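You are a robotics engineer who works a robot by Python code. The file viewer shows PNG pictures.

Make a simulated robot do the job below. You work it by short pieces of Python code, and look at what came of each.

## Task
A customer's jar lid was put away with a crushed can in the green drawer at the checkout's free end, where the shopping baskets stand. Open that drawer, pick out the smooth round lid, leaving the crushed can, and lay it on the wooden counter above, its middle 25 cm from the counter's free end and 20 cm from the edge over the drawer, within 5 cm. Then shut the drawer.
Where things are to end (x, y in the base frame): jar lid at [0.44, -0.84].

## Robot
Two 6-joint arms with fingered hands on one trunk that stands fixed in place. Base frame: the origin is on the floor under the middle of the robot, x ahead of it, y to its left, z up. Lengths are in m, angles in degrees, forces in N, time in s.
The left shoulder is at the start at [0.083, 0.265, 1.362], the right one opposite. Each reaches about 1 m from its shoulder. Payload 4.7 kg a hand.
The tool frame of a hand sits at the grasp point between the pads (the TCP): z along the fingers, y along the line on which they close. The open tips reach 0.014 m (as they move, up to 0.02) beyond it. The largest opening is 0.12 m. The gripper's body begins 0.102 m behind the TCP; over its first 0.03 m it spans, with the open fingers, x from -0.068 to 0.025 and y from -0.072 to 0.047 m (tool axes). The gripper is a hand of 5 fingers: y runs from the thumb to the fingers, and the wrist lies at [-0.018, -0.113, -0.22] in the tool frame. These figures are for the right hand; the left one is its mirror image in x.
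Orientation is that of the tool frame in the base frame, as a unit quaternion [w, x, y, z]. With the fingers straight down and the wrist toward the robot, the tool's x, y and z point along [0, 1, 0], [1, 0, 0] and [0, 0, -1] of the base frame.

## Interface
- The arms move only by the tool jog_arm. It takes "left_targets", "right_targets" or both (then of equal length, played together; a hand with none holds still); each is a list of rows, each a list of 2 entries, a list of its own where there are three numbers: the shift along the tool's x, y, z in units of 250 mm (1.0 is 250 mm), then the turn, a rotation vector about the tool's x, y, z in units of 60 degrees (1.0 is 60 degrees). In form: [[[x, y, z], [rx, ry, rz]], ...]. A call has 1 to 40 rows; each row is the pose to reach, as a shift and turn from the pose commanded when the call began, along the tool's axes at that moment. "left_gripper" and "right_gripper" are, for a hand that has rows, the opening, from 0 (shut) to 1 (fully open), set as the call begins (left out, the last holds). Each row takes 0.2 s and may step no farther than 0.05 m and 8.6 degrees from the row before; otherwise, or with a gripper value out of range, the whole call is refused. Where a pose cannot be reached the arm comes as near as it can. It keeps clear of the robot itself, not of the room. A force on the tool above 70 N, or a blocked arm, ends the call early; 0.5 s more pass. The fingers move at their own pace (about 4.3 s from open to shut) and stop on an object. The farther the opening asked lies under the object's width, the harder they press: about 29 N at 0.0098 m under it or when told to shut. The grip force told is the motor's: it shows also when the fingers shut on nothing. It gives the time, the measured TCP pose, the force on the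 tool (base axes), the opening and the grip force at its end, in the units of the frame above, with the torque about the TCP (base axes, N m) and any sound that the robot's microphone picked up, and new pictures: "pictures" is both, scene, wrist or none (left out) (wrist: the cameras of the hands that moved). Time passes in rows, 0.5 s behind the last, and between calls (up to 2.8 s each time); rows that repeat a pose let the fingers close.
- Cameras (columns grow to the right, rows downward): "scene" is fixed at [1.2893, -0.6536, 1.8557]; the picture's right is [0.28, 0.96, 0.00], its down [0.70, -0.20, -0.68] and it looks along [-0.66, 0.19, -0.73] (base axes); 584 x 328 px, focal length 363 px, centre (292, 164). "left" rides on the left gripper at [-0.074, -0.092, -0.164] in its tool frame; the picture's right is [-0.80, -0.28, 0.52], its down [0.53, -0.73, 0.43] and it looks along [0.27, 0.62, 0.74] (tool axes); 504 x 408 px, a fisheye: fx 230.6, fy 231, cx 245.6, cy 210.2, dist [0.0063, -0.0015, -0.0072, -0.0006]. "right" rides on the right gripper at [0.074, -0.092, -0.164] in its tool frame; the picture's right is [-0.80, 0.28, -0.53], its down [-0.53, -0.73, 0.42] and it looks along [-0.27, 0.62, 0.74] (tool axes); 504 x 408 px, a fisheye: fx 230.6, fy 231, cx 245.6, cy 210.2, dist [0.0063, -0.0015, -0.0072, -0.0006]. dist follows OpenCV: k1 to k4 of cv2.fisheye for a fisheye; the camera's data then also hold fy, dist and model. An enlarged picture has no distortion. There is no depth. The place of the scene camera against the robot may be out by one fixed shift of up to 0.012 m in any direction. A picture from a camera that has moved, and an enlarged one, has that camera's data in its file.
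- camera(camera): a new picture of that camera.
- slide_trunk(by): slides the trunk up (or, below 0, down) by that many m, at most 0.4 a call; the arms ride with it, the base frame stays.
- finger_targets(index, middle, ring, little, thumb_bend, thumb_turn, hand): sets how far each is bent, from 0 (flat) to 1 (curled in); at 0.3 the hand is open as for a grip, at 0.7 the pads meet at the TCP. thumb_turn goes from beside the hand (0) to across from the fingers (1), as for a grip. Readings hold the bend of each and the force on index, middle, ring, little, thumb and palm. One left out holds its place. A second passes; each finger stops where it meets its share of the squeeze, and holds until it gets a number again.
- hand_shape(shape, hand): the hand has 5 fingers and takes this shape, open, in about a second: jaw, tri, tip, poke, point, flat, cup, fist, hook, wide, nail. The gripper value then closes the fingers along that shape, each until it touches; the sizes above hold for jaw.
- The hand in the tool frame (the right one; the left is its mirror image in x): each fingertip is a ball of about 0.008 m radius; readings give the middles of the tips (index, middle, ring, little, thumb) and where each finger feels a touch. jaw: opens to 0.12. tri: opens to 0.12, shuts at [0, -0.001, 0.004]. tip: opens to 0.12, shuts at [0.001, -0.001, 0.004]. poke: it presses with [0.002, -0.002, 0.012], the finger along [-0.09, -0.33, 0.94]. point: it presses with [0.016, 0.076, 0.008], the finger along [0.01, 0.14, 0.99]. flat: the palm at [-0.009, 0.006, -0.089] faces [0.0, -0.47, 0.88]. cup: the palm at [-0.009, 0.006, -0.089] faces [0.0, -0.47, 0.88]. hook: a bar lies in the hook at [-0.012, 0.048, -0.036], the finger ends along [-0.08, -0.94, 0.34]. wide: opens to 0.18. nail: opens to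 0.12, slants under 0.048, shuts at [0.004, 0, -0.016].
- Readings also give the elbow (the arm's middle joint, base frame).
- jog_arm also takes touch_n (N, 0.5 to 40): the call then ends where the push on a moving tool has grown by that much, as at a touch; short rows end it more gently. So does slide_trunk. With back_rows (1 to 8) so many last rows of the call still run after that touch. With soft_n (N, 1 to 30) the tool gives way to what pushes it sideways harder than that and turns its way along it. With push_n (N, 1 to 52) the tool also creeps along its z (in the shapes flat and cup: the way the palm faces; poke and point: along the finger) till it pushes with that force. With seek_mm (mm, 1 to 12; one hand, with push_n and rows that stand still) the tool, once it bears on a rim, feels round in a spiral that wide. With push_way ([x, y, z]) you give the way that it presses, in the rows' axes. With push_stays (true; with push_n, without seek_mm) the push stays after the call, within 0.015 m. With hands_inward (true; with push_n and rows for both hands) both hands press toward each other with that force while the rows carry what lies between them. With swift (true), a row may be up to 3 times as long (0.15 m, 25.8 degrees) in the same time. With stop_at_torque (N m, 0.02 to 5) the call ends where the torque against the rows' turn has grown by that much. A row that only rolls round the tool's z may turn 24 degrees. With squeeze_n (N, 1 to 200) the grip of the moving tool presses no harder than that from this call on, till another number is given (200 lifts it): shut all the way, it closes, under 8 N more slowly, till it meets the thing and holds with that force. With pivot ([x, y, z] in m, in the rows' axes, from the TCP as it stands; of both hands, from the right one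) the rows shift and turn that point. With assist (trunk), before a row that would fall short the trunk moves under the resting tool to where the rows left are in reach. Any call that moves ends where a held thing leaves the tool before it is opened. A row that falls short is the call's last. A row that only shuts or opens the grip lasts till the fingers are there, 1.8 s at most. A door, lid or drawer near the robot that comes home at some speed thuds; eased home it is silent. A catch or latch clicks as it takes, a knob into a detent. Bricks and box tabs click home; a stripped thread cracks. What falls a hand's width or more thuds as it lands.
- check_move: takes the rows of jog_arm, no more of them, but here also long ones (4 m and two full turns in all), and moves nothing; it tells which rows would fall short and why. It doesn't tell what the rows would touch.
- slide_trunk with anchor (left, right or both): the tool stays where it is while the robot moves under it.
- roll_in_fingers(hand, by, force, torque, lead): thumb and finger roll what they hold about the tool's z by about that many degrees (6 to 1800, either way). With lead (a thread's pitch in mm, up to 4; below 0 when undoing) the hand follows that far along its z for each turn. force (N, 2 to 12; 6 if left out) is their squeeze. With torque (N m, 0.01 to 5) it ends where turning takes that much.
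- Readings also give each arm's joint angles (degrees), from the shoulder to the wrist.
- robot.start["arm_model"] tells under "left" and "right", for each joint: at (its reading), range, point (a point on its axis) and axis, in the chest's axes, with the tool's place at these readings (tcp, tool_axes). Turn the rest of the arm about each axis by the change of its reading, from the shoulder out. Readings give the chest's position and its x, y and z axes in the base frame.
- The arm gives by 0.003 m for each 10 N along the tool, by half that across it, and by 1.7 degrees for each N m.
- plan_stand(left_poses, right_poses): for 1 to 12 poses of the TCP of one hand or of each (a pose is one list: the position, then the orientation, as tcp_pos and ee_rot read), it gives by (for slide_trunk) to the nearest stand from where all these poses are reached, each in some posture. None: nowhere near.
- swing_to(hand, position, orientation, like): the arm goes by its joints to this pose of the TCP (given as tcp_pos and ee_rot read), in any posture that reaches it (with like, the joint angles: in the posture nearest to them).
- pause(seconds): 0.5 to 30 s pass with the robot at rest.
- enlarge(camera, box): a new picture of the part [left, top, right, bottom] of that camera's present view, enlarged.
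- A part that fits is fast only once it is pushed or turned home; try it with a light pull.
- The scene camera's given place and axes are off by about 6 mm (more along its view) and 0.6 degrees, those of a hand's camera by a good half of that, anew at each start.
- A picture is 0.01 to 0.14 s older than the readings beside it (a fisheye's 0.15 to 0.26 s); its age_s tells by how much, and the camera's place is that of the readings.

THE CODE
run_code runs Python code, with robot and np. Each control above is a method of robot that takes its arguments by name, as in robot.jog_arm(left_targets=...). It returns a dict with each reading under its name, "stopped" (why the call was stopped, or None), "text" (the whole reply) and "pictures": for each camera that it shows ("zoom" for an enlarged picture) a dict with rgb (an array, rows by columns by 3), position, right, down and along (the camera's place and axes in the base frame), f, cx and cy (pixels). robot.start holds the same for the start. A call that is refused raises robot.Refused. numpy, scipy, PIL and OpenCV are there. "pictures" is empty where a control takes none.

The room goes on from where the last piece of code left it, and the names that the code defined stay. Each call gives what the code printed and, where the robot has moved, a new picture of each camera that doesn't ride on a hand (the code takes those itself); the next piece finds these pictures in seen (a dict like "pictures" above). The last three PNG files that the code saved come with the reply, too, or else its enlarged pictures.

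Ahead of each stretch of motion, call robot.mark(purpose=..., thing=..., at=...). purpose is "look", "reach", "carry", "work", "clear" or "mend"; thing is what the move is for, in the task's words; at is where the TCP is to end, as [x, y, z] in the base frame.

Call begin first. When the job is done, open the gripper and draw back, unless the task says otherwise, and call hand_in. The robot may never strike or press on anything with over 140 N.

Request:
begin()

```text
The code runs in /workdir/runs/start0.
t: 0.0
left_tcp_pos: [0.729, 0.2655, 1.0361]
left_ee_rot: [-0.001, 0.707, 0.707, 0.001]
left_contact_force: [-1.2, 0.3, 0.2]
left_wrist_torque: [0.0, 0.02, 0.0]
left_gripper_width: 0.1196
left_gripper_force: 0.1
left_shape: jaw
left_bend: [0.3, 0.3, 0.3, 0.3, 0.3, 0.97]
left_finger forces: [0.1, 0.0, 0.1, 0.0, 0.0, 0.0]
left_fingertips: [[-0.0065, 0.068, 0.0042], [0.0132, 0.0681, 0.0052], [0.0334, 0.0691, 0.0], [0.0513, 0.0678, -0.0217], [0.0004, -0.069, 0.003]]
left_joint angles: [37.0, 15.4, 0.0, 100.1, 12.0, -98.5, 12.3]
left_elbow: [0.3651, 0.3443, 1.05]
right_tcp_pos: [0.4081, -0.5194, 1.0357]
right_ee_rot: [-0.001, 0.707, 0.707, -0.001]
right_contact_force: [0.6, 0.5, -0.2]
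right_wrist_torque: [0.0, -0.02, 0.01]
right_gripper_width: 0.1195
right_gripper_force: 0.1
right_shape: jaw
right_bend: [0.3, 0.3, 0.3, 0.3, 0.3, 0.97]
right_finger forces: [0.0, 0.0, 0.0, 0.0, 0.1, 0.0]
right_fingertips: [[0.0067, 0.0683, 0.0035], [-0.0125, 0.0679, 0.0048], [-0.0333, 0.0684, 0.0001], [-0.0513, 0.0672, -0.0215], [-0.0002, -0.0687, 0.0025]]
right_joint angles: [-32.5, 101.1, 0.0, 132.9, 35.6, -35.9, 68.8]
right_elbow: [0.0602, -0.6856, 1.4318]
trunk travel left (down, up): [-0.834, 0.106]
chest position: [0.0042, -0.0021, 1.3579]
chest axes: [[1.0, -0.0004, -0.0033], [0.0004, 1.0, 0.0015], [0.0033, -0.0015, 1.0]]
at 0 s; pictures: scene
```

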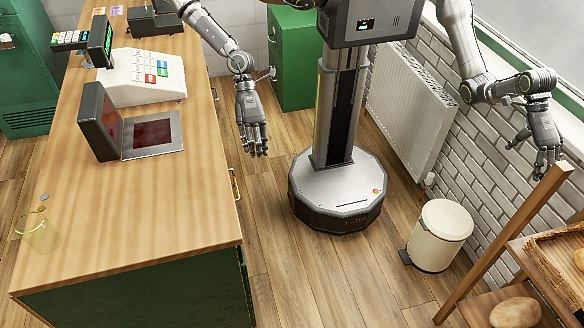

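```python
from PIL import Image
import json
print({k:v for k,v in robot.start.items() if k not in ('pictures','text')})
p=robot.start['pictures']['scene']
print({k:v for k,v in p.items() if k!='rgb'})
def save(pic,name,s=1):
    im=Image.fromarray(np.asarray(pic['rgb']).astype(np.uint8))
    if s!=1: im=im.resize((int(im.width*s),int(im.height*s)),Image.LANCZOS)
    im.save(name)
save(p,'scene.png',2.5)
r=robot.camera(camera='right'); pr=r['pictures']['right']; print({k:v for k,v in pr.items() if k!='rgb'}); save(pr,'right.png',2)
l=robot.camera(camera='left'); pl=l['pictures']['left']; save(pl,'left.png',2)
```

```text
{'stopped': None, 't': 0.0, 'left_tcp_pos': [0.729, 0.2655, 1.0361], 'left_ee_rot': [-0.001, 0.707, 0.707, 0.001], 'left_contact_force': [-1.2, 0.3, 0.2], 'left_wrist_torque': [0.0, 0.02, 0.0], 'left_gripper_width': 0.1196, 'left_gripper_force': 0.1, 'left_shape': 'jaw', 'left_bend': [0.3, 0.3, 0.3, 0.3, 0.3, 0.97], 'left_finger forces': [0.1, 0.0, 0.1, 0.0, 0.0, 0.0], 'left_fingertips': [[-0.0065, 0.068, 0.0042], [0.0132, 0.0681, 0.0052], [0.0334, 0.0691, 0.0], [0.0513, 0.0678, -0.0217], [0.0004, -0.069, 0.003]], 'left_joint angles': [37.0, 15.4, 0.0, 100.1, 12.0, -98.5, 12.3], 'left_elbow': [0.3651, 0.3443, 1.05], 'right_tcp_pos': [0.4081, -0.5194, 1.0357], 'right_ee_rot': [-0.001, 0.707, 0.707, -0.001], 'right_contact_force': [0.6, 0.5, -0.2], 'right_wrist_torque': [0.0, -0.02, 0.01], 'right_gripper_width': 0.1195, 'right_gripper_force': 0.1, 'right_shape': 'jaw', 'right_bend': [0.3, 0.3, 0.3, 0.3, 0.3, 0.97], 'right_finger forces': [0.0, 0.0, 0.0, 0.0, 0.1, 0.0], 'right_fingertips': [[0.0067, 0.0683, 0.0035], [-0.0125, 0.0679, 0.0048], [-0.0333, 0.0684, 0.0001], [-0.0513, 0.0672, -0.0215], [-0.0002, -0.0687, 0.0025]], 'right_joint angles': [-32.5, 101.1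, 0.0, 132.9, 35.6, -35.9, 68.8], 'right_elbow': [0.0602, -0.6856, 1.4318], 'trunk travel left (down, up)': [-0.834, 0.106], 'chest position': [0.0042, -0.0021, 1.3579], 'chest axes': [[1.0, -0.0004, -0.0033], [0.0004, 1.0, 0.0015], [0.0033, -0.0015, 1.0]], 'arm_model': {'left': {'at': [36.97, 15.4, 0.0, 100.13, 12.0, -98.53, 12.35], 'range': [[-66.0, 170.0], [-23.0, 147.0], [0.0, 0.0], [2.0, 144.0], [-164.0, 164.0], [-115.0, 115.0], [-172.0, 172.0]], 'point': [[0.0656, 0.1933, 0.0003], [0.079, 0.2675, 0.0045], [0.1563, 0.2938, -0.0942], [0.3626, 0.3493, -0.3057], [0.4571, 0.3329, -0.2536], [0.6075, 0.2863, -0.0975], [0.6409, 0.2862, -0.1412]], 'axis': [[0.001, -0.9558, -0.2941], [0.797, -0.1769, 0.5775], [0.0, 0.0, 0.0], [-0.0179, -0.9626, -0.2702], [-0.6784, 0.2102, -0.704], [-0.1702, -0.9771, -0.1277], [-0.6062, 0.0017, 0.7953]], 'slides': [False, False, False, False, False, False, False], 'tcp': [0.7221, 0.268, -0.3171], 'tool_axes': [[0.0001, 1.0, -0.002], [1.0, -0.0001, 0.0055], [0.0055, -0.002, -1.0]]}, 'right': {'at': [-32.53, 101.06, 0.0, 132.86, 35.62, -35.92, 68.8], 'range': [[-66.0, 170.0], [-23.0, 147.0], [0.0, 0.0], [2.0, 144.0], [-164.0, 164.0], [-115.0, 115.0], [-172.0, 172.0]], 'point': [[0.0656, -0.1893, 0.0008], [0.0536, -0.2638, 0.0042], [0.0461, -0.3888, 0.031], [0.0561, -0.6857, 0.077], [0.1421, -0.6553, 0.0168], [0.2881, -0.5341, -0.0977], [0.3214, -0.5341, -0.1415]], 'axis': [[-0.001, -0.9549, 0.2969], [-0.8448, 0.1597, 0.5107], [0.0, 0.0, 0.0], [0.5319, 0.1471, 0.8339], [0.6587, 0.547, -0.5166], [0.7423, -0.3604, 0.5649], [0.6055, -0.0003, -0.7959]], 'slides': [False, False, False, False, False, False, False], 'tcp': [0.4026, -0.5163, -0.3175], 'tool_axes': [[-0.0009, 1.0, -0.0011], [1.0, 0.0009, 0.0046], [0.0046, -0.0011, -1.0]]}}}
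{'position': array([ 1.2893, -0.6536,  1.8557]), 'right': array([0.2787, 0.9604, 0.    ]), 'down': array([ 0.7018, -0.2036, -0.6826]), 'along': array([-0.6556,  0.1902, -0.7308]), 'f': 362.7, 'cx': 292.0, 'cy': 164.0, 'age_s': 0.044}
{'position': array([ 0.3177, -0.4472,  1.1993]), 'right': array([ 0.2803, -0.8052,  0.5226]), 'down': array([-0.7337, -0.5308, -0.4243]), 'along': array([ 0.619 , -0.2645, -0.7395]), 'f': 230.6, 'cx': 245.6, 'cy': 210.2, 'fy': 231.0, 'dist': array([ 0.0063, -0.0015, -0.0072, -0.0006]), 'model': 'fisheye', 'age_s': 0.191}
at 0 s; pictures: scene.png, right.png, left.png
```

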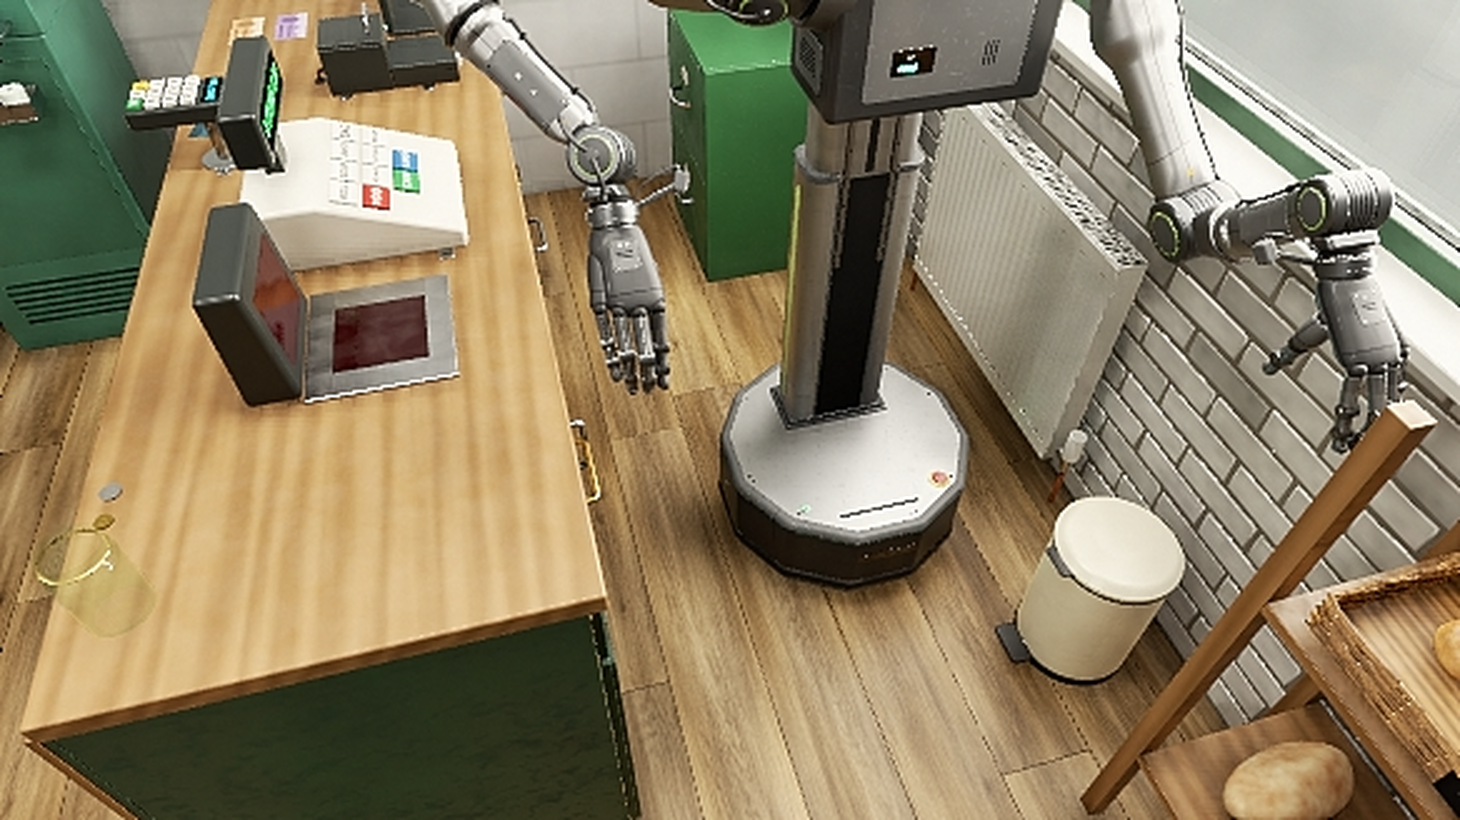

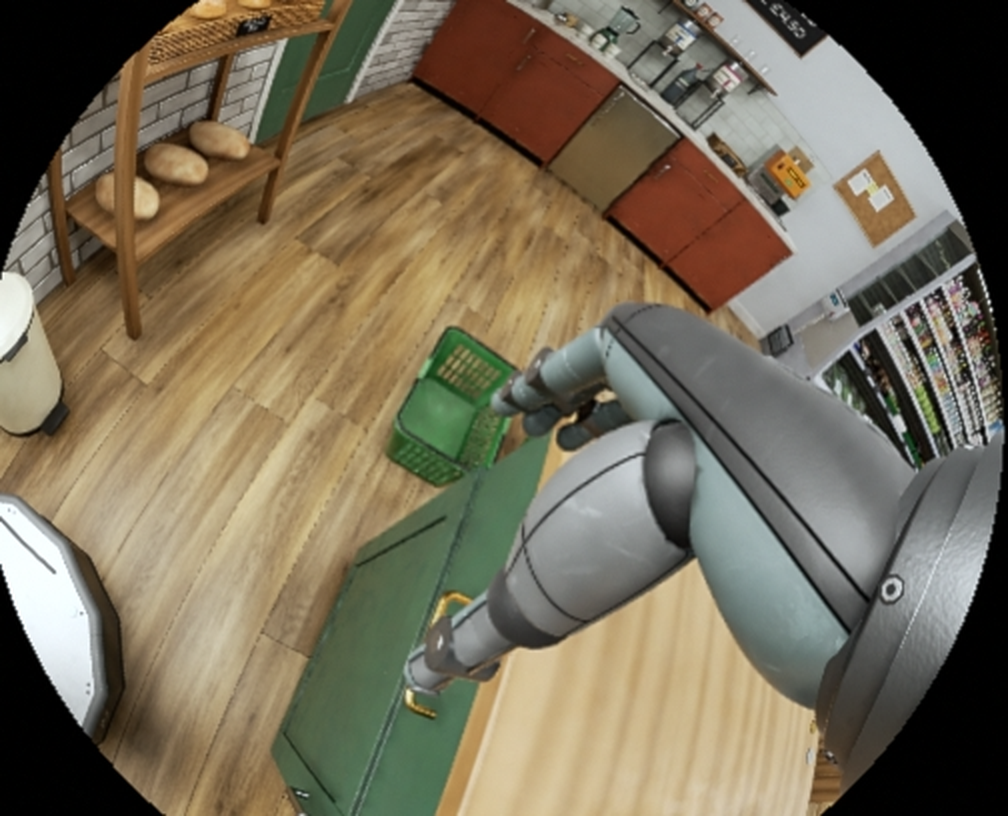

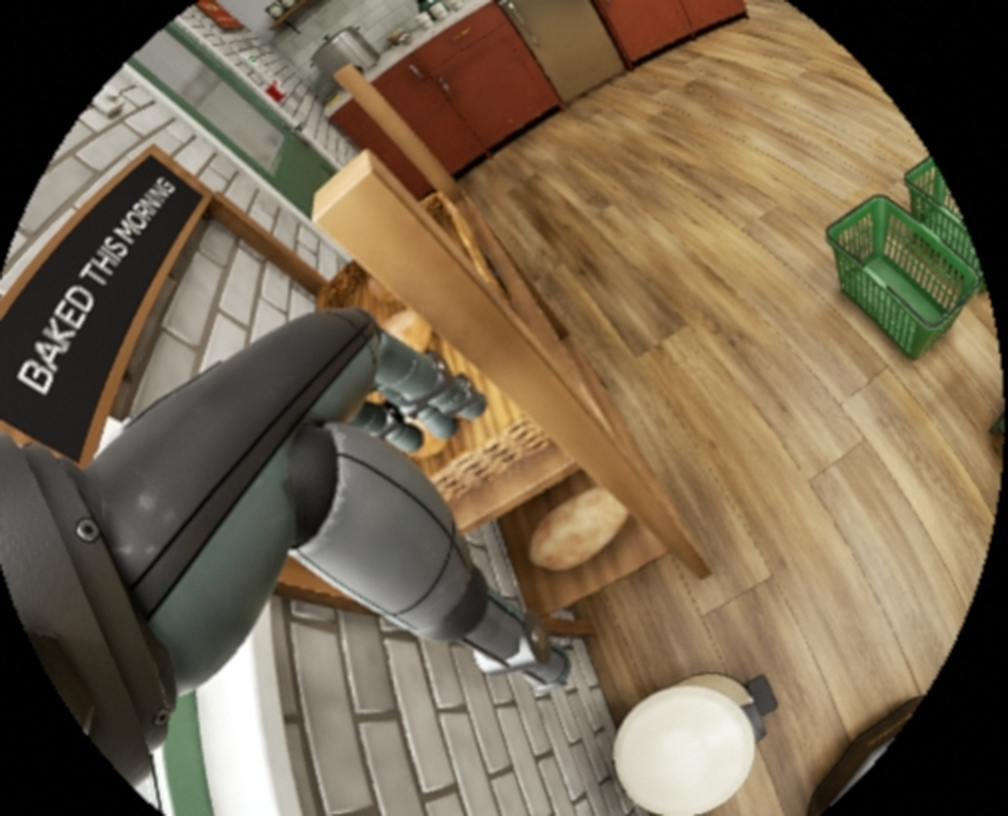

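```python
import cv2
from scipy.spatial.transform import Rotation as R
def info(p): return {k:v for k,v in p.items() if k!='rgb'}, np.asarray(p['rgb']).shape
def zoom(cam,box,name,s=1):
    z=robot.enlarge(camera=cam,box=box)['pictures']['zoom']; save(z,name,s); print(name,info(z)); return z
z1=zoom('scene',[200,150,270,220],'z1.png')
z2=zoom('right',[170,270,270,390],'z2.png')
z3=zoom('scene',[190,215,290,300],'z3.png')
```

```text
z1.png ({'position': array([ 1.2893, -0.6536,  1.8557]), 'right': array([0.2787, 0.9604, 0.    ]), 'down': array([ 0.7018, -0.2036, -0.6826]), 'along': array([-0.6556,  0.1902, -0.7308]), 'f': 1699.6, 'cx': 559.1, 'cy': 65.6, 'age_s': 0.044}, (328, 584, 3))
z2.png ({'position': array([ 0.3177, -0.4472,  1.1993]), 'right': array([ 0.2803, -0.8052,  0.5226]), 'down': array([-0.7337, -0.5308, -0.4243]), 'along': array([ 0.619 , -0.2645, -0.7395]), 'f': 654.6, 'cx': 350.6, 'cy': -174.2, 'age_s': 0.191}, (504, 504, 3))
z3.png ({'position': array([ 1.2893, -0.6536,  1.8557]), 'right': array([0.2787, 0.9604, 0.    ]), 'down': array([ 0.7018, -0.2036, -0.6826]), 'along': array([-0.6556,  0.1902, -0.7308]), 'f': 1399.7, 'cx': 492.7, 'cy': -196.8, 'age_s': 0.044}, (328, 584, 3))
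at 0 s; pictures: z1.png, z2.png, z3.png
```

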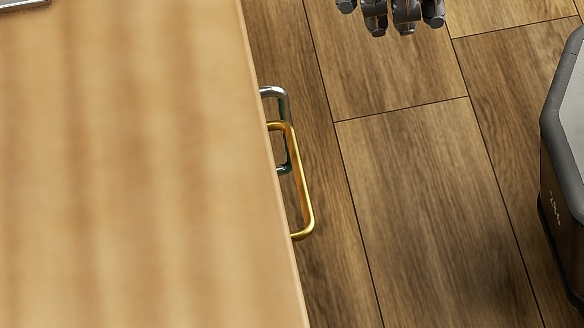

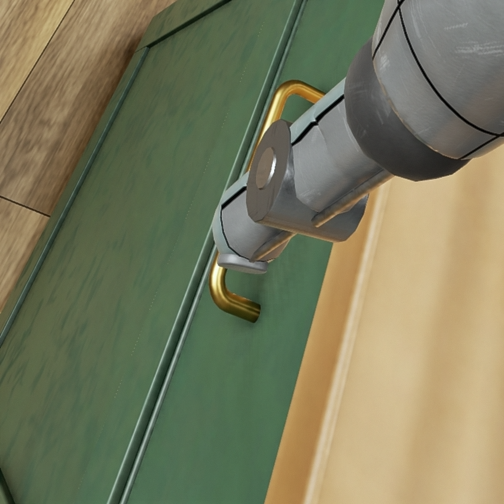

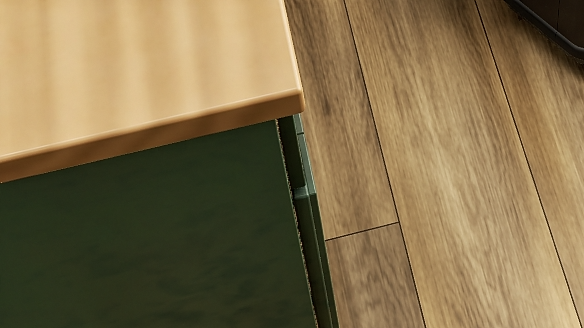

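```python
def ray(p,u,v):
    if p.get('model')=='fisheye':
        K=np.array([[p['f'],0,p['cx']],[0,p['fy'],p['cy']],[0,0,1.]])
        xy=cv2.fisheye.undistortPoints(np.array([[[u,v]]],float),K,np.array(p['dist'],float))[0,0]
    else: xy=[(u-p['cx'])/p['f'],(v-p['cy'])/p.get('fy',p['f'])]
    d=np.array(p['along'])+xy[0]*np.array(p['right'])+xy[1]*np.array(p['down'])
    return np.array(p['position'],float),d/np.linalg.norm(d)
def tri(*rays):
    A=np.zeros((3,3));b=np.zeros(3)
    for o,d in rays:
        M=np.eye(3)-np.outer(d,d);A+=M;b+=M@o
    x=np.linalg.solve(A,b)
    return x.round(4),[round(float(np.linalg.norm(np.cross(x-o,d))),4) for o,d in rays]
def hit(r,ax,val):
    o,d=r; return (o+d*(val-o[ax])/d[ax]).round(4)
def proj(p,X):
    d=np.array(X,float)-np.array(p['position']);c=np.array([d@np.array(p['right']),d@np.array(p['down']),d@np.array(p['along'])])
    if p.get('model')=='fisheye':
        r=np.hypot(c[0],c[1]);th=np.arctan2(r,c[2]);k=p['dist'];td=th*(1+k[0]*th**2+k[1]*th**4+k[2]*th**6+k[3]*th**8)
        return np.array([p['cx']+p['f']*td*c[0]/r,p['cy']+p['fy']*td*c[1]/r])
    return np.array([p['cx']+p['f']*c[0]/c[2],p['cy']+p['f']*c[1]/c[2]])
print('near bend',tri(ray(z1,287,126),ray(z2,219,298)))
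print('far bend',tri(ray(z1,309,231),ray(z2,286,88)))
for z in [0.85,0.88,0.9,0.92,0.95]:
    print(z,'corner',hit(ray(z3,301,90),2,z),'edge',hit(ray(z1,240,0),2,z),hit(ray(z1,308,327),2,z),'wrist edge',hit(ray(z2,308,500),2,z),hit(ray(z2,385,200),2,z))
z4=zoom('right',[110,240,290,408],'z4.png',2)
z5=zoom('scene',[215,160,255,208],'z5.png',2)
z6=zoom('right',[195,285,255,370],'z6.png',2)
```

```text
near bend (array([ 0.3315, -0.6161,  0.7884]), [0.0046, 0.0046])
far bend (array([ 0.4459, -0.6162,  0.7868]), [0.0017, 0.0017])
0.85 corner [ 0.654 -0.634  0.85 ] edge [ 0.24   -0.6283  0.85  ] [ 0.5808 -0.6331  0.85  ] wrist edge [ 0.273  -0.6662  0.85  ] [ 0.3961 -0.6705  0.85  ]
0.88 corner [ 0.673  -0.6346  0.88  ] edge [ 0.2713 -0.629   0.88  ] [ 0.6019 -0.6338  0.88  ] wrist edge [ 0.2768 -0.6473  0.88  ] [ 0.3894 -0.6513  0.88  ]
0.9 corner [ 0.6856 -0.635   0.9   ] edge [ 0.2921 -0.6295  0.9   ] [ 0.616  -0.6342  0.9   ] wrist edge [ 0.2794 -0.6348  0.9   ] [ 0.3849 -0.6385  0.9   ]
0.92 corner [ 0.6982 -0.6354  0.92  ] edge [ 0.313 -0.63   0.92 ] [ 0.6301 -0.6346  0.92  ] wrist edge [ 0.282  -0.6223  0.92  ] [ 0.3804 -0.6257  0.92  ]
0.95 corner [ 0.7172 -0.636   0.95  ] edge [ 0.3443 -0.6308  0.95  ] [ 0.6512 -0.6352  0.95  ] wrist edge [ 0.2858 -0.6035  0.95  ] [ 0.3737 -0.6066  0.95  ]
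z4.png ({'position': array([ 0.3177, -0.4472,  1.1993]), 'right': array([ 0.2803, -0.8052,  0.5226]), 'down': array([-0.7337, -0.5308, -0.4243]), 'along': array([ 0.619 , -0.2645, -0.7395]), 'f': 391.9, 'cx': 390.8, 'cy': -51.6, 'age_s': 0.191}, (504, 504, 3))
z5.png ({'position': array([ 1.2893, -0.6536,  1.8557]), 'right': array([0.2787, 0.9604, 0.    ]), 'down': array([ 0.7018, -0.2036, -0.6826]), 'along': array([-0.6556,  0.1902, -0.7308]), 'f': 2478.6, 'cx': 681.5, 'cy': 27.3, 'age_s': 0.044}, (328, 584, 3))
z6.png ({'position': array([ 0.3177, -0.4472,  1.1993]), 'right': array([ 0.2803, -0.8052,  0.5226]), 'down': array([-0.7337, -0.5308, -0.4243]), 'along': array([ 0.619 , -0.2645, -0.7395]), 'f': 991.8, 'cx': 360.4, 'cy': -332.8, 'age_s': 0.191}, (504, 504, 3))
at 0 s; pictures: z4.png, z5.png, z6.png
```

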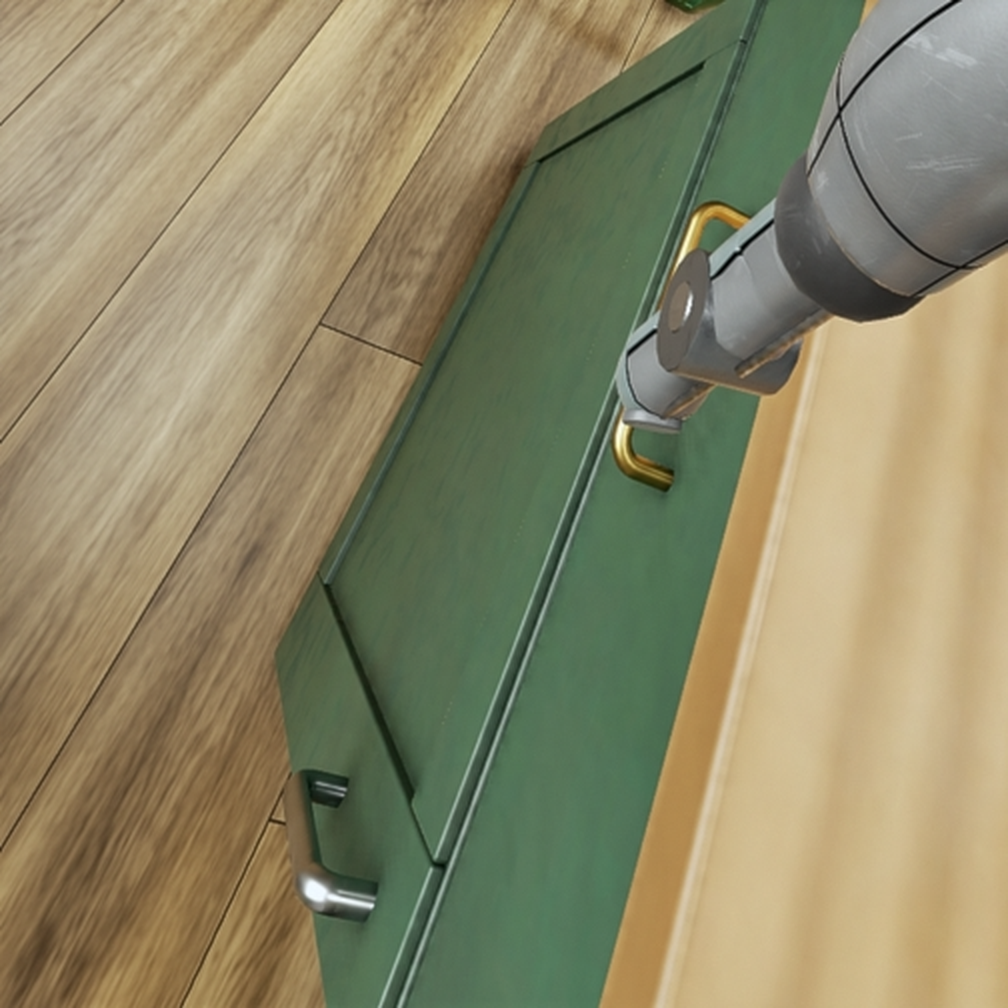

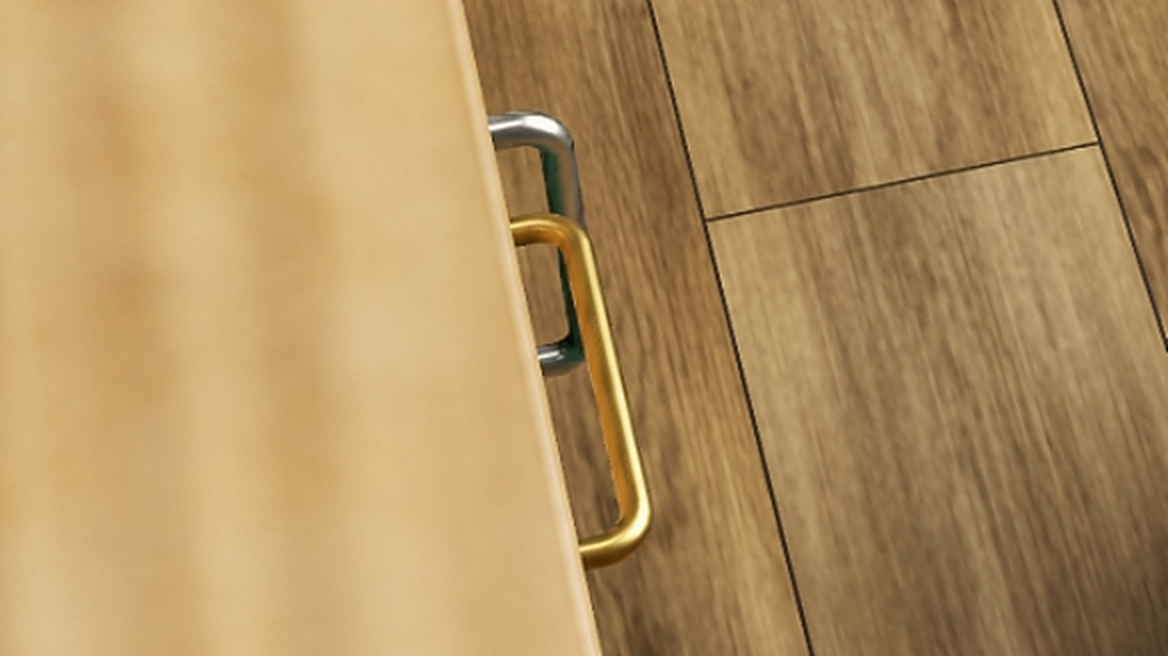

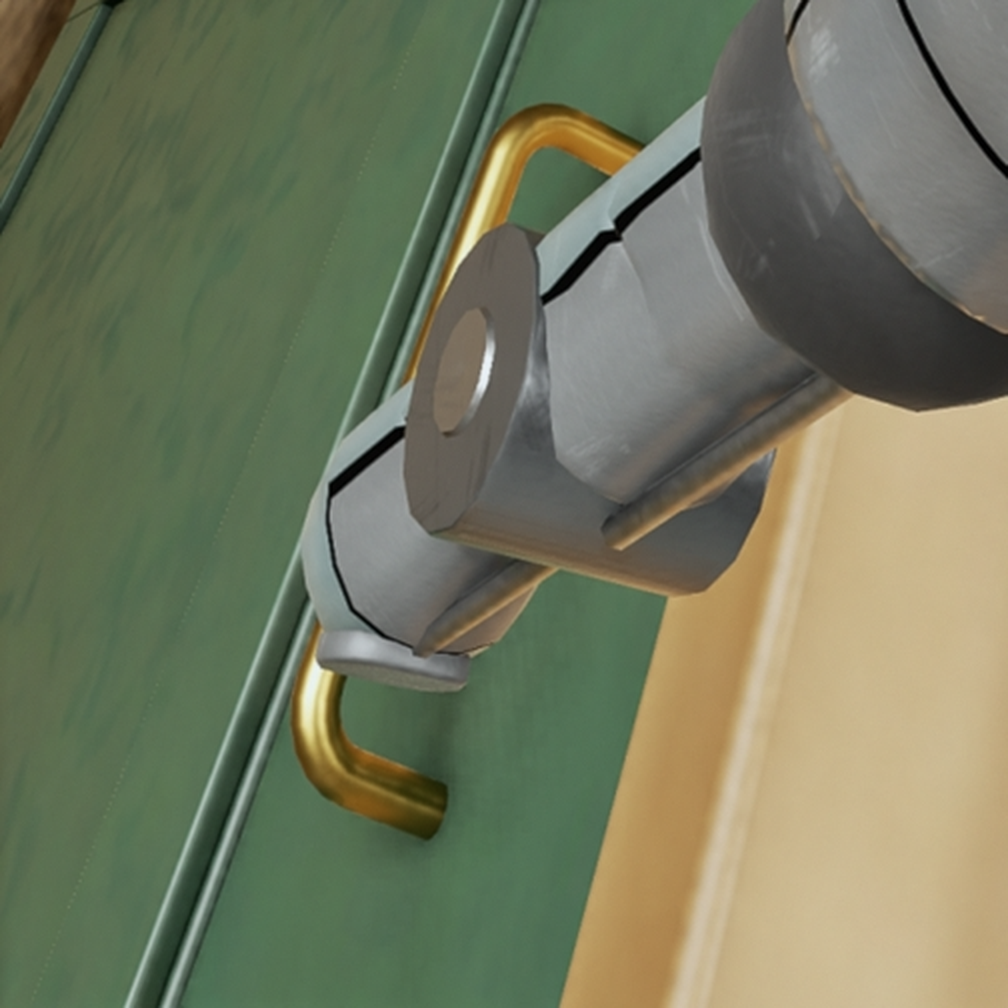

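```python
from scipy.optimize import least_squares
np.set_printoptions(precision=4,suppress=True,linewidth=160)
AM=robot.start['arm_model']['right']
CH=np.array(robot.start['chest position']); CA=np.array(robot.start['chest axes']).T
def fk(q,dz=0,full=False):
    Rm=np.eye(3);t=np.zeros(3);pts=[]
    for i in range(7):
        a=np.array(AM['axis'][i]);p=np.array(AM['point'][i])
        pts.append(CH+[0,0,dz]+CA@(Rm@p+t))
        if np.linalg.norm(a)<.1: continue
        Ri=R.from_rotvec(a/np.linalg.norm(a)*np.radians(q[i]-AM['at'][i])).as_matrix()
        t=Rm@(p-Ri@p)+t;Rm=Rm@Ri
    P=CH+[0,0,dz]+CA@(Rm@np.array(AM['tcp'])+t);O=CA@Rm@np.array(AM['tool_axes']).T
    return (P,O,pts) if full else (P,O)
idx=[0,1,3,4,5,6];lo=np.array(AM['range'])[idx,0];hi=np.array(AM['range'])[idx,1]
def ik(P,O,q0,dz=0):
    def f(x):
        q=np.zeros(7);q[idx]=x;p,o=fk(q,dz)
        return np.r_[(p-P),0.3*R.from_matrix(o@O.T).as_rotvec()]
    s=least_squares(f,np.clip(np.array(q0)[idx],lo+.01,hi-.01),bounds=(lo,hi));q=np.zeros(7);q[idx]=s.x
    return q,np.linalg.norm(s.fun)
q0=np.array(robot.start['right_joint angles']);print(fk(q0))
def Q2M(q): return R.from_quat([q[1],q[2],q[3],q[0]]).as_matrix()
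def M2Q(M): q=R.from_matrix(M).as_quat(); return [q[3],q[0],q[1],q[2]]
O0=np.array([[0,1,0],[1,0,0],[0,0,-1.]]).T
Rz=lambda a:R.from_euler('z',a,degrees=True).as_matrix()
Rx=lambda a:R.from_euler('x',a,degrees=True).as_matrix()
Ry=lambda a:R.from_euler('y',a,degrees=True).as_matrix()
def over(th,yaw=0): return Rz(yaw)@Rx(-(90-th))@Rz(-90)@O0
def under(th,yaw=0): return Rz(yaw)@Rx(-(90-th))@Rz(90)@O0
print(over(20),under(20))
from scipy.spatial.transform import Slerp
def track(P0,Oa,P1,Ob,q,dz=0,n=10):
    s=Slerp([0,1],R.from_matrix([Oa,Ob]));em=0
    for u in np.linspace(0,1,n+1)[1:]:
        q,e=ik(P0+(np.array(P1)-P0)*u,s(u).as_matrix(),q,dz);em=max(em,e)
    return q,em
P0=np.array(robot.start['right_tcp_pos']);H=np.array([0.39,-0.62,0.78])
for nm,fn in (('over',over),('under',under)):
  for dz in (0,-0.2):
    for th in (0,20,35,50):
        O=fn(th);q1,e1=track(P0+[0,0,dz],O0,H,O,q0,dz);q2,e2=track(H,O,H+[0,.3,0],O,q1,dz,5)
        print(nm,dz,th,q1.round(0),round(e1,3),q2.round(0),round(e2,3),'elbow',fk(q1,dz,True)[2][3].round(2),fk(q2,dz,True)[2][3].round(2))
for z in (0.77,0.78,0.79):
    print(z,'foot',hit(ray(z6,218,406),2,z),'bar',hit(ray(z6,160,345),2,z),hit(ray(z6,247,95),2,z),'far leg',hit(ray(z6,305,77),2,z),'scene bar',hit(ray(z5,292,135),2,z),hit(ray(z5,316,245),2,z),'legs',hit(ray(z5,262,115),2,z),hit(ray(z5,296,276),2,z))
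```

```text
(array([ 0.4057, -0.5177,  1.0386]), array([[-0.002 ,  1.    ,  0.0019],
       [ 1.    ,  0.002 ,  0.0002],
       [ 0.0002,  0.0019, -1.    ]]))
[[ 1.      0.      0.    ]
 [ 0.     -0.342  -0.9397]
 [-0.      0.9397 -0.342 ]] [[-1.      0.      0.    ]
 [ 0.      0.342  -0.9397]
 [-0.     -0.9397 -0.342 ]]
over 0 0 [  19.   11.    0.   10. -101. -112.  149.] 0.007 [   3.  -14.    0.   45. -129. -115.  120.] 0.046 elbow [ 0.24 -0.34  0.97] [ 0.12 -0.17  0.95]
over 0 20 [  1.  10.   0.  59. -96. -94. 120.] 0.0 [   3.  -17.    0.   52. -118. -110.  120.] 0.0 elbow [ 0.11 -0.34  0.94] [ 0.12 -0.14  0.95]
over 0 35 [ -4.  11.   0.  77. -82. -87. 107.] 0.0 [  -3.  -21.    0.   71. -112.  -96.  111.] 0.0 elbow [ 0.07 -0.35  0.94] [ 0.08 -0.12  0.96]
over 0 50 [ -6.  14.   0.  90. -63. -87.  96.] 0.0 [  -7.  -23.    0.   86. -100.  -87.  100.] 0.001 elbow [ 0.05 -0.37  0.94] [ 0.06 -0.1   0.96]
over -0.2 0 [  -6.   15.    0.   87. -112.  -93.   98.] 0.0 [  -7.  -22.    0.   85. -148.  -97.   99.] 0.0 elbow [ 0.05 -0.38  0.74] [ 0.06 -0.11  0.76]
over -0.2 20 [ -7.  14.   0. 104. -93. -89.  84.] 0.0 [  -4.  -23.    0.   93. -133.  -91.   92.] 0.039 elbow [ 0.04 -0.37  0.74] [ 0.08 -0.1   0.76]
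over -0.2 35 [ -6.  17.   0. 114. -75. -95.  73.] 0.0 [  -1.  -23.    0.  102. -117.  -89.   80.] 0.06 elbow [ 0.05 -0.39  0.75] [ 0.1  -0.1   0.76]
over -0.2 50 [  -4.   24.    0.  122.  -56. -106.   68.] 0.0 [   2.  -23.    0.  115. -100.  -91.   63.] 0.06 elbow [ 0.07 -0.44  0.77] [ 0.11 -0.1   0.77]
under 0 0 [ -2.  16.   0.  88. -37. -87. -88.] 0.0 [ -2. -21.   0.  86. -74. -87. -85.] 0.0 elbow [ 0.09 -0.38  0.95] [ 0.09 -0.12  0.96]
under 0 20 [ -3.  25.   0.  97.  -8. -94. -90.] 0.0 [ -3. -18.   0. 101. -51. -94. -98.] 0.0 elbow [ 0.08 -0.45  0.97] [ 0.08 -0.14  0.95]
under 0 35 [ -3.  34.   0.  98.  16. -95. -88.] 0.0 [  -2.  -11.    0.  109.  -30. -104.  -99.] 0.0 elbow [ 0.08 -0.51  1.  ] [ 0.09 -0.19  0.94]
under 0 50 [ -3.  43.   0.  95.  39. -91. -88.] 0.0 [  -1.   -1.    0.  113.   -4. -112.  -92.] 0.0 elbow [ 0.08 -0.56  1.04] [ 0.09 -0.26  0.93]
under -0.2 0 [   0.   26.    0.  118.  -30. -115. -104.] 0.05 [   6.  -23.    0.  114.  -79. -103. -116.] 0.036 elbow [ 0.11 -0.46  0.78] [ 0.14 -0.1   0.77]
under -0.2 20 [  -2.   46.    0.  122.   16. -115.  -81.] 0.032 [   7.  -23.    0.  127.  -66. -115. -125.] 0.061 elbow [ 0.09 -0.58  0.86] [ 0.15 -0.1   0.77]
under -0.2 35 [   2.   55.    0.  120.   42. -115.  -71.] 0.0 [   3.  -23.    0.  132.  -54. -115. -124.] 0.13 elbow [ 0.11 -0.62  0.91] [ 0.12 -0.1   0.77]
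under -0.2 50 [  -1.   66.    0.  114.   65. -100.  -69.] 0.0 [   5.   39.    0.  138.   58. -115.  -49.] 0.109 elbow [ 0.1  -0.66  0.99] [ 0.14 -0.53  0.83]
0.77 foot [ 0.3299 -0.6539  0.77  ] bar [ 0.3408 -0.6229  0.77  ] [ 0.4359 -0.6226  0.77  ] far leg [ 0.4542 -0.6468  0.77  ] scene bar [ 0.3343 -0.6102  0.77  ] [ 0.4174 -0.6115  0.77  ] legs [ 0.3144 -0.6242  0.77  ] [ 0.4356 -0.6259  0.77  ]
0.78 foot [ 0.3296 -0.6491  0.78  ] bar [ 0.3402 -0.6188  0.78  ] [ 0.4332 -0.6185  0.78  ] far leg [ 0.451  -0.6421  0.78  ] scene bar [ 0.3431 -0.6106  0.78  ] [ 0.4254 -0.6118  0.78  ] legs [ 0.3233 -0.6245  0.78  ] [ 0.4434 -0.6261  0.78  ]
0.79 foot [ 0.3294 -0.6442  0.79  ] bar [ 0.3397 -0.6147  0.79  ] [ 0.4304 -0.6145  0.79  ] far leg [ 0.4479 -0.6375  0.79  ] scene bar [ 0.3519 -0.611   0.79  ] [ 0.4334 -0.6122  0.79  ] legs [ 0.3323 -0.6247  0.79  ] [ 0.4513 -0.6264  0.79  ]
at 0 s; pictures: none, as the robot has not moved
```

```python
S={'P':np.array(robot.start['right_tcp_pos']),'O':Q2M(robot.start['right_ee_rot']),'r':robot.start}
def rows_of(poses,P=None,O=None):
    P=S['P'] if P is None else P;O=S['O'] if O is None else O
    return [[(O.T@(np.array(p)-P)/0.25).tolist(),(np.degrees(R.from_matrix(O.T@o).as_rotvec())/60).tolist()] for p,o in poses]
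def upd(r,show=True):
    S['P']=np.array(r['right_tcp_pos']);S['O']=Q2M(r['right_ee_rot']);S['r']=r
    if show: print('\n'.join(l for l in r['text'].split('\n') if not l.startswith('left_')))
    return r
H=np.array([0.39,-0.617,0.785])
for nm,O in (('over30',over(30)),('over30 yaw15',over(30,15)),('under20',under(20)),('under30',under(30))):
    ps=[(H+[0,.09,.03],O),(H,O)]+[(H+[0,d,0],O) for d in (.15,.2,.25,.3,.35)]
    print(nm,robot.check_move(right_targets=rows_of(ps))['text'],'\n')
```

```text
over30 right hand would fall short: row 4, 5, 6, 7 (row 4: the arm would meet the robot's body; short by 0.018 m and 0.0 degrees; no clear posture reaches the last pose from here; with assist the robot looks for a place from which the rows are in reach)
right fingertips at the last pose, as now bent (base frame): [[0.396, -0.304, 0.844], [0.376, -0.305, 0.843], [0.356, -0.301, 0.846], [0.338, -0.281, 0.856], [0.389, -0.234, 0.726]] 

over30 yaw15 right hand would fall short: row 4, 5, 6, 7 (row 4: the arm would meet the robot's body; short by 0.027 m and 0.0 degrees; no clear posture reaches the last pose from here; with assist the robot looks for a place from which the rows are in reach)
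right fingertips at the last pose, as now bent (base frame): [[0.405, -0.301, 0.844], [0.386, -0.307, 0.843], [0.366, -0.308, 0.846], [0.343, -0.294, 0.856], [0.381, -0.236, 0.726]] 

under20 right hand would fall short: row 5, 6, 7 (row 5: the arm would meet the robot's body; short by 0.014 m and 0.0 degrees; no clear posture reaches the last pose from here; with assist the robot looks for a place from which the rows are in reach)
right fingertips at the last pose, as now bent (base frame): [[0.382, -0.247, 0.722], [0.402, -0.248, 0.721], [0.422, -0.243, 0.722], [0.44, -0.223, 0.732], [0.389, -0.293, 0.851]] 

under30 right hand would fall short: row 6, 7 (row 6: the arm would meet the robot's body; short by 0.034 m and 0.0 degrees; no clear posture reaches the last pose from here; it does with the tool turned by [30.0, 0.0, 0.0] degrees about the base axes; with assist the robot looks for a place from which the rows are in reach)
right fingertips at the last pose, as now bent (base frame): [[0.382, -0.236, 0.726], [0.402, -0.237, 0.725], [0.422, -0.232, 0.727], [0.44, -0.214, 0.74], [0.389, -0.304, 0.845]]
at 0 s; pictures: scene
```

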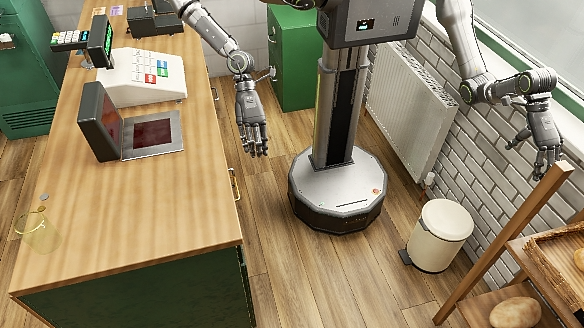

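```python
import re
ds=(.15,.2,.24,.27,.3,.33,.36)
for fn in (under,over):
  for th in (20,30,40,50):
    for yaw in (-30,-15,0,20,40):
        O=fn(th,yaw)
        ps=[(H+[0,.09,.03],O),(H,O)]+[(H+[0,d,0],O) for d in ds]
        t=robot.check_move(right_targets=rows_of(ps))['text'].split('\n')[0]
        m=re.search(r'row (\d+):(.{0,70})',t)
        q1,e1=track(P0,O0,H,O,q0,0,6);q2,e2=track(H,O,H+[0,.3,0],O,q1,0,3)
        print(fn.__name__,th,yaw,(((0,0)+ds)[int(m.group(1))-1],m.group(2)) if m else t[:50],q1.round(0),q2.round(0))
```

```text
under 20 -30 (0, ' joint 5 at its end (1 is at the shoulder); short by 0.08 m and 33.0 d') [   8.   27.    0.   83.   -3. -107.  -66.] [   9.   -9.    0.   91.  -39. -115.  -67.]
under 20 -15 (0, ' joint 5 at its end (1 is at the shoulder); short by 0.073 m and 34.0 ') [   3.   26.    0.   91.   -6. -102.  -78.] [   3.  -14.    0.   96.  -47. -106.  -83.]
under 20 0 (0.24, " the arm would meet the robot's body; short by 0.004 m and 0.0 degrees") [ -3.  25.   0.  98.  -8. -95. -90.] [ -3. -18.   0. 102. -52. -94. -98.]
under 20 20 (0.24, " the arm would meet the robot's body; short by 0.021 m and 0.0 degrees") [ -10.   27.    0.  105.   -5.  -84. -106.] [ -12.  -22.    0.  109.  -50.  -79. -119.]
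under 20 40 (0.24, " the arm would meet the robot's body; short by 0.015 m and 0.0 degrees") [ -17.   31.    0.  108.    2.  -70. -121.] [ -21.  -22.    0.  115.  -40.  -67. -142.]
under 30 -30 (0, ' joint 5 at its end (1 is at the shoulder); short by 0.043 m and 16.0 ') [   6.   32.    0.   87.   12. -104.  -63.] [   6.   -6.    0.   99.  -29. -115.  -67.]
under 30 -15 (0.3, " the arm would meet the robot's body; short by 0.011 m and 0.0 degrees") [   2.   31.    0.   94.    9. -101.  -76.] [   2.  -11.    0.  103.  -35. -109.  -84.]
under 30 0 (0.27, " the arm would meet the robot's body; short by 0.004 m and 0.0 degrees") [ -3.  31.   0.  99.   8. -96. -88.] [  -3.  -14.    0.  107.  -38. -101. -100.]
under 30 20 (0.27, " the arm would meet the robot's body; short by 0.017 m and 0.0 degrees") [  -9.   33.    0.  105.   10.  -88. -105.] [ -10.  -17.    0.  113.  -37.  -91. -122.]
under 30 40 (0.27, " the arm would meet the robot's body; short by 0.014 m and 0.0 degrees") [ -15.   36.    0.  108.   16.  -77. -122.] [ -16.  -17.    0.  118.  -30.  -84. -143.]
under 40 -30 (0.24, ' joint 5 at its end (1 is at the shoulder); short by 0.02 m and 0.0 de') [  3.  38.   0.  90.  26. -99. -60.] [   4.   -3.    0.  105.  -15. -115.  -64.]
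under 40 -15 (0.33, " the arm would meet the robot's body; short by 0.01 m and 0.0 degrees;") [  0.  37.   0.  94.  25. -98. -74.] [   2.   -6.    0.  108.  -20. -112.  -81.]
under 40 0 (0.33, " the arm would meet the robot's body; short by 0.026 m and 0.0 degrees") [ -3.  37.   0.  98.  24. -95. -87.] [  -2.   -8.    0.  111.  -22. -108.  -98.]
under 40 20 (0.3, " the arm would meet the robot's body; short by 0.009 m and 0.0 degrees") [  -7.   38.    0.  103.   26.  -89. -105.] [  -6.  -10.    0.  116.  -23. -103. -120.]
under 40 40 (0.3, " the arm would meet the robot's body; short by 0.008 m and 0.0 degrees") [ -12.   41.    0.  105.   30.  -83. -123.] [ -11.  -10.    0.  120.  -19.  -99. -140.]
under 50 -30 every row is in reach [  1.  43.   0.  90.  40. -92. -60.] [   2.    3.    0.  110.    0. -114.  -59.]
under 50 -15 (0.36, " the arm would meet the robot's body; short by 0.005 m and 0.0 degrees") [ -1.  43.   0.  93.  40. -92. -73.] [   1.    1.    0.  112.   -3. -113.  -76.]
under 50 0 (0.36, " the arm would meet the robot's body; short by 0.016 m and 0.0 degrees") [ -3.  43.   0.  96.  40. -91. -87.] [  -1.   -1.    0.  114.   -4. -113.  -92.]
under 50 20 (0.36, " the arm would meet the robot's body; short by 0.025 m and 0.0 degrees") [  -6.   43.    0.   98.   40.  -90. -106.] [  -4.   -3.    0.  116.   -6. -112. -113.]
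under 50 40 (0.36, " the arm would meet the robot's body; short by 0.028 m and 0.0 degrees") [  -9.   45.    0.  100.   42.  -87. -125.] [  -6.   -3.    0.  119.   -5. -111. -134.]
over 20 -30 (0, ' joint 5 at its end (1 is at the shoulder); short by 0.014 m and 9.0 d') [  27.   13.    0.   17.  -71. -115.  133.] [  36.   -8.    0.    2.  -63. -115.  149.]
over 20 -15 (0.2, ' joint 5 at its end (1 is at the shoulder); short by 0.012 m and 1.0 d') [  10.   11.    0.   49.  -88. -107.  118.] [   6.  -16.    0.   57. -112. -115.  112.]
over 20 0 (0.24, " the arm would meet the robot's body; short by 0.039 m and 0.0 degrees") [  0.  10.   0.  61. -96. -93. 119.] [   3.  -17.    0.   53. -119. -110.  119.]
over 20 20 (0.2, " the arm would meet the robot's body; short by 0.008 m and 0.0 degrees") [ -10.   11.    0.   70. -106.  -76.  127.] [ -11.  -19.    0.   66. -134.  -87.  125.]
over 20 40 (0.24, " the arm would meet the robot's body; short by 0.022 m and 0.0 degrees") [ -17.   16.    0.   72. -118.  -62.  144.] [ -21.  -17.    0.   75. -148.  -69.  138.]
over 30 -30 (0, ' joint 5 at its end (1 is at the shoulder); short by 0.01 m and 7.0 de') [  15.   13.    0.   48.  -71. -115.  115.] [   4.  -17.    0.   69. -102. -115.  106.]
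over 30 -15 (0.24, " the arm would meet the robot's body; short by 0.032 m and 0.0 degrees") [   6.   11.    0.   63.  -81. -103.  110.] [   7.  -17.    0.   60. -104. -115.  112.]
over 30 0 (0.2, " the arm would meet the robot's body; short by 0.018 m and 0.0 degrees") [ -3.  10.   0.  73. -87. -89. 110.] [  -2.  -20.    0.   66. -115. -100.  113.]
over 30 20 (0.2, " the arm would meet the robot's body; short by 0.026 m and 0.0 degrees") [-13.  12.   0.  81. -94. -69. 116.] [ -15.  -22.    0.   78. -129.  -76.  119.]
over 30 40 (0.24, " the arm would meet the robot's body; short by 0.042 m and 0.0 degrees") [ -21.   17.    0.   83. -105.  -52.  131.] [ -25.  -20.    0.   86. -142.  -54.  132.]
over 40 -30 (0, ' joint 5 at its end (1 is at the shoulder); short by 0.009 m and 6.0 d') [  12.   15.    0.   62.  -64. -114.  109.] [   5.  -17.    0.   74.  -95. -115.  107.]
over 40 -15 (0.24, " the arm would meet the robot's body; short by 0.039 m and 0.0 degrees") [   3.   12.    0.   74.  -72. -101.  104.] [   5.  -18.    0.   69.  -99. -111.  108.]
over 40 0 (0.2, " the arm would meet the robot's body; short by 0.025 m and 0.0 degrees") [ -5.  11.   0.  83. -76. -86. 102.] [  -5.  -22.    0.   77. -109.  -92.  107.]
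over 40 20 (0.2, " the arm would meet the robot's body; short by 0.034 m and 0.0 degrees") [-15.  13.   0.  90. -79. -65. 104.] [ -17.  -23.    0.   86. -119.  -67.  111.]
over 40 40 (0.2, " the arm would meet the robot's body; short by 0.01 m and 0.0 degrees;") [-23.  19.   0.  92. -85. -46. 114.] [ -28.  -22.    0.   95. -130.  -42.  119.]
over 50 -30 (0, ' joint 5 at its end (1 is at the shoulder); short by 0.008 m and 7.0 d') [   9.   17.    0.   72.  -55. -114.  106.] [   5.  -17.    0.   79.  -87. -115.  106.]
over 50 -15 (0.24, " the arm would meet the robot's body; short by 0.037 m and 0.0 degrees") [   1.   15.    0.   83.  -61. -102.   99.] [   2.  -19.    0.   79.  -93. -106.  103.]
over 50 0 (0.2, " the arm would meet the robot's body; short by 0.023 m and 0.0 degrees") [ -7.  14.   0.  91. -63. -87.  95.] [  -7.  -23.    0.   86. -100.  -87.  100.]
over 50 20 (0.2, " the arm would meet the robot's body; short by 0.031 m and 0.0 degrees") [-16.  16.   0.  98. -63. -66.  93.] [ -18.  -23.    0.   94. -104.  -61.   98.]
over 50 40 (0.2, " the arm would meet the robot's body; short by 0.006 m and 0.0 degrees") [-23.  22.   0. 100. -62. -45.  96.] [ -29.  -23.    0.  104. -108.  -34.   98.]
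at 0 s; pictures: scene
```

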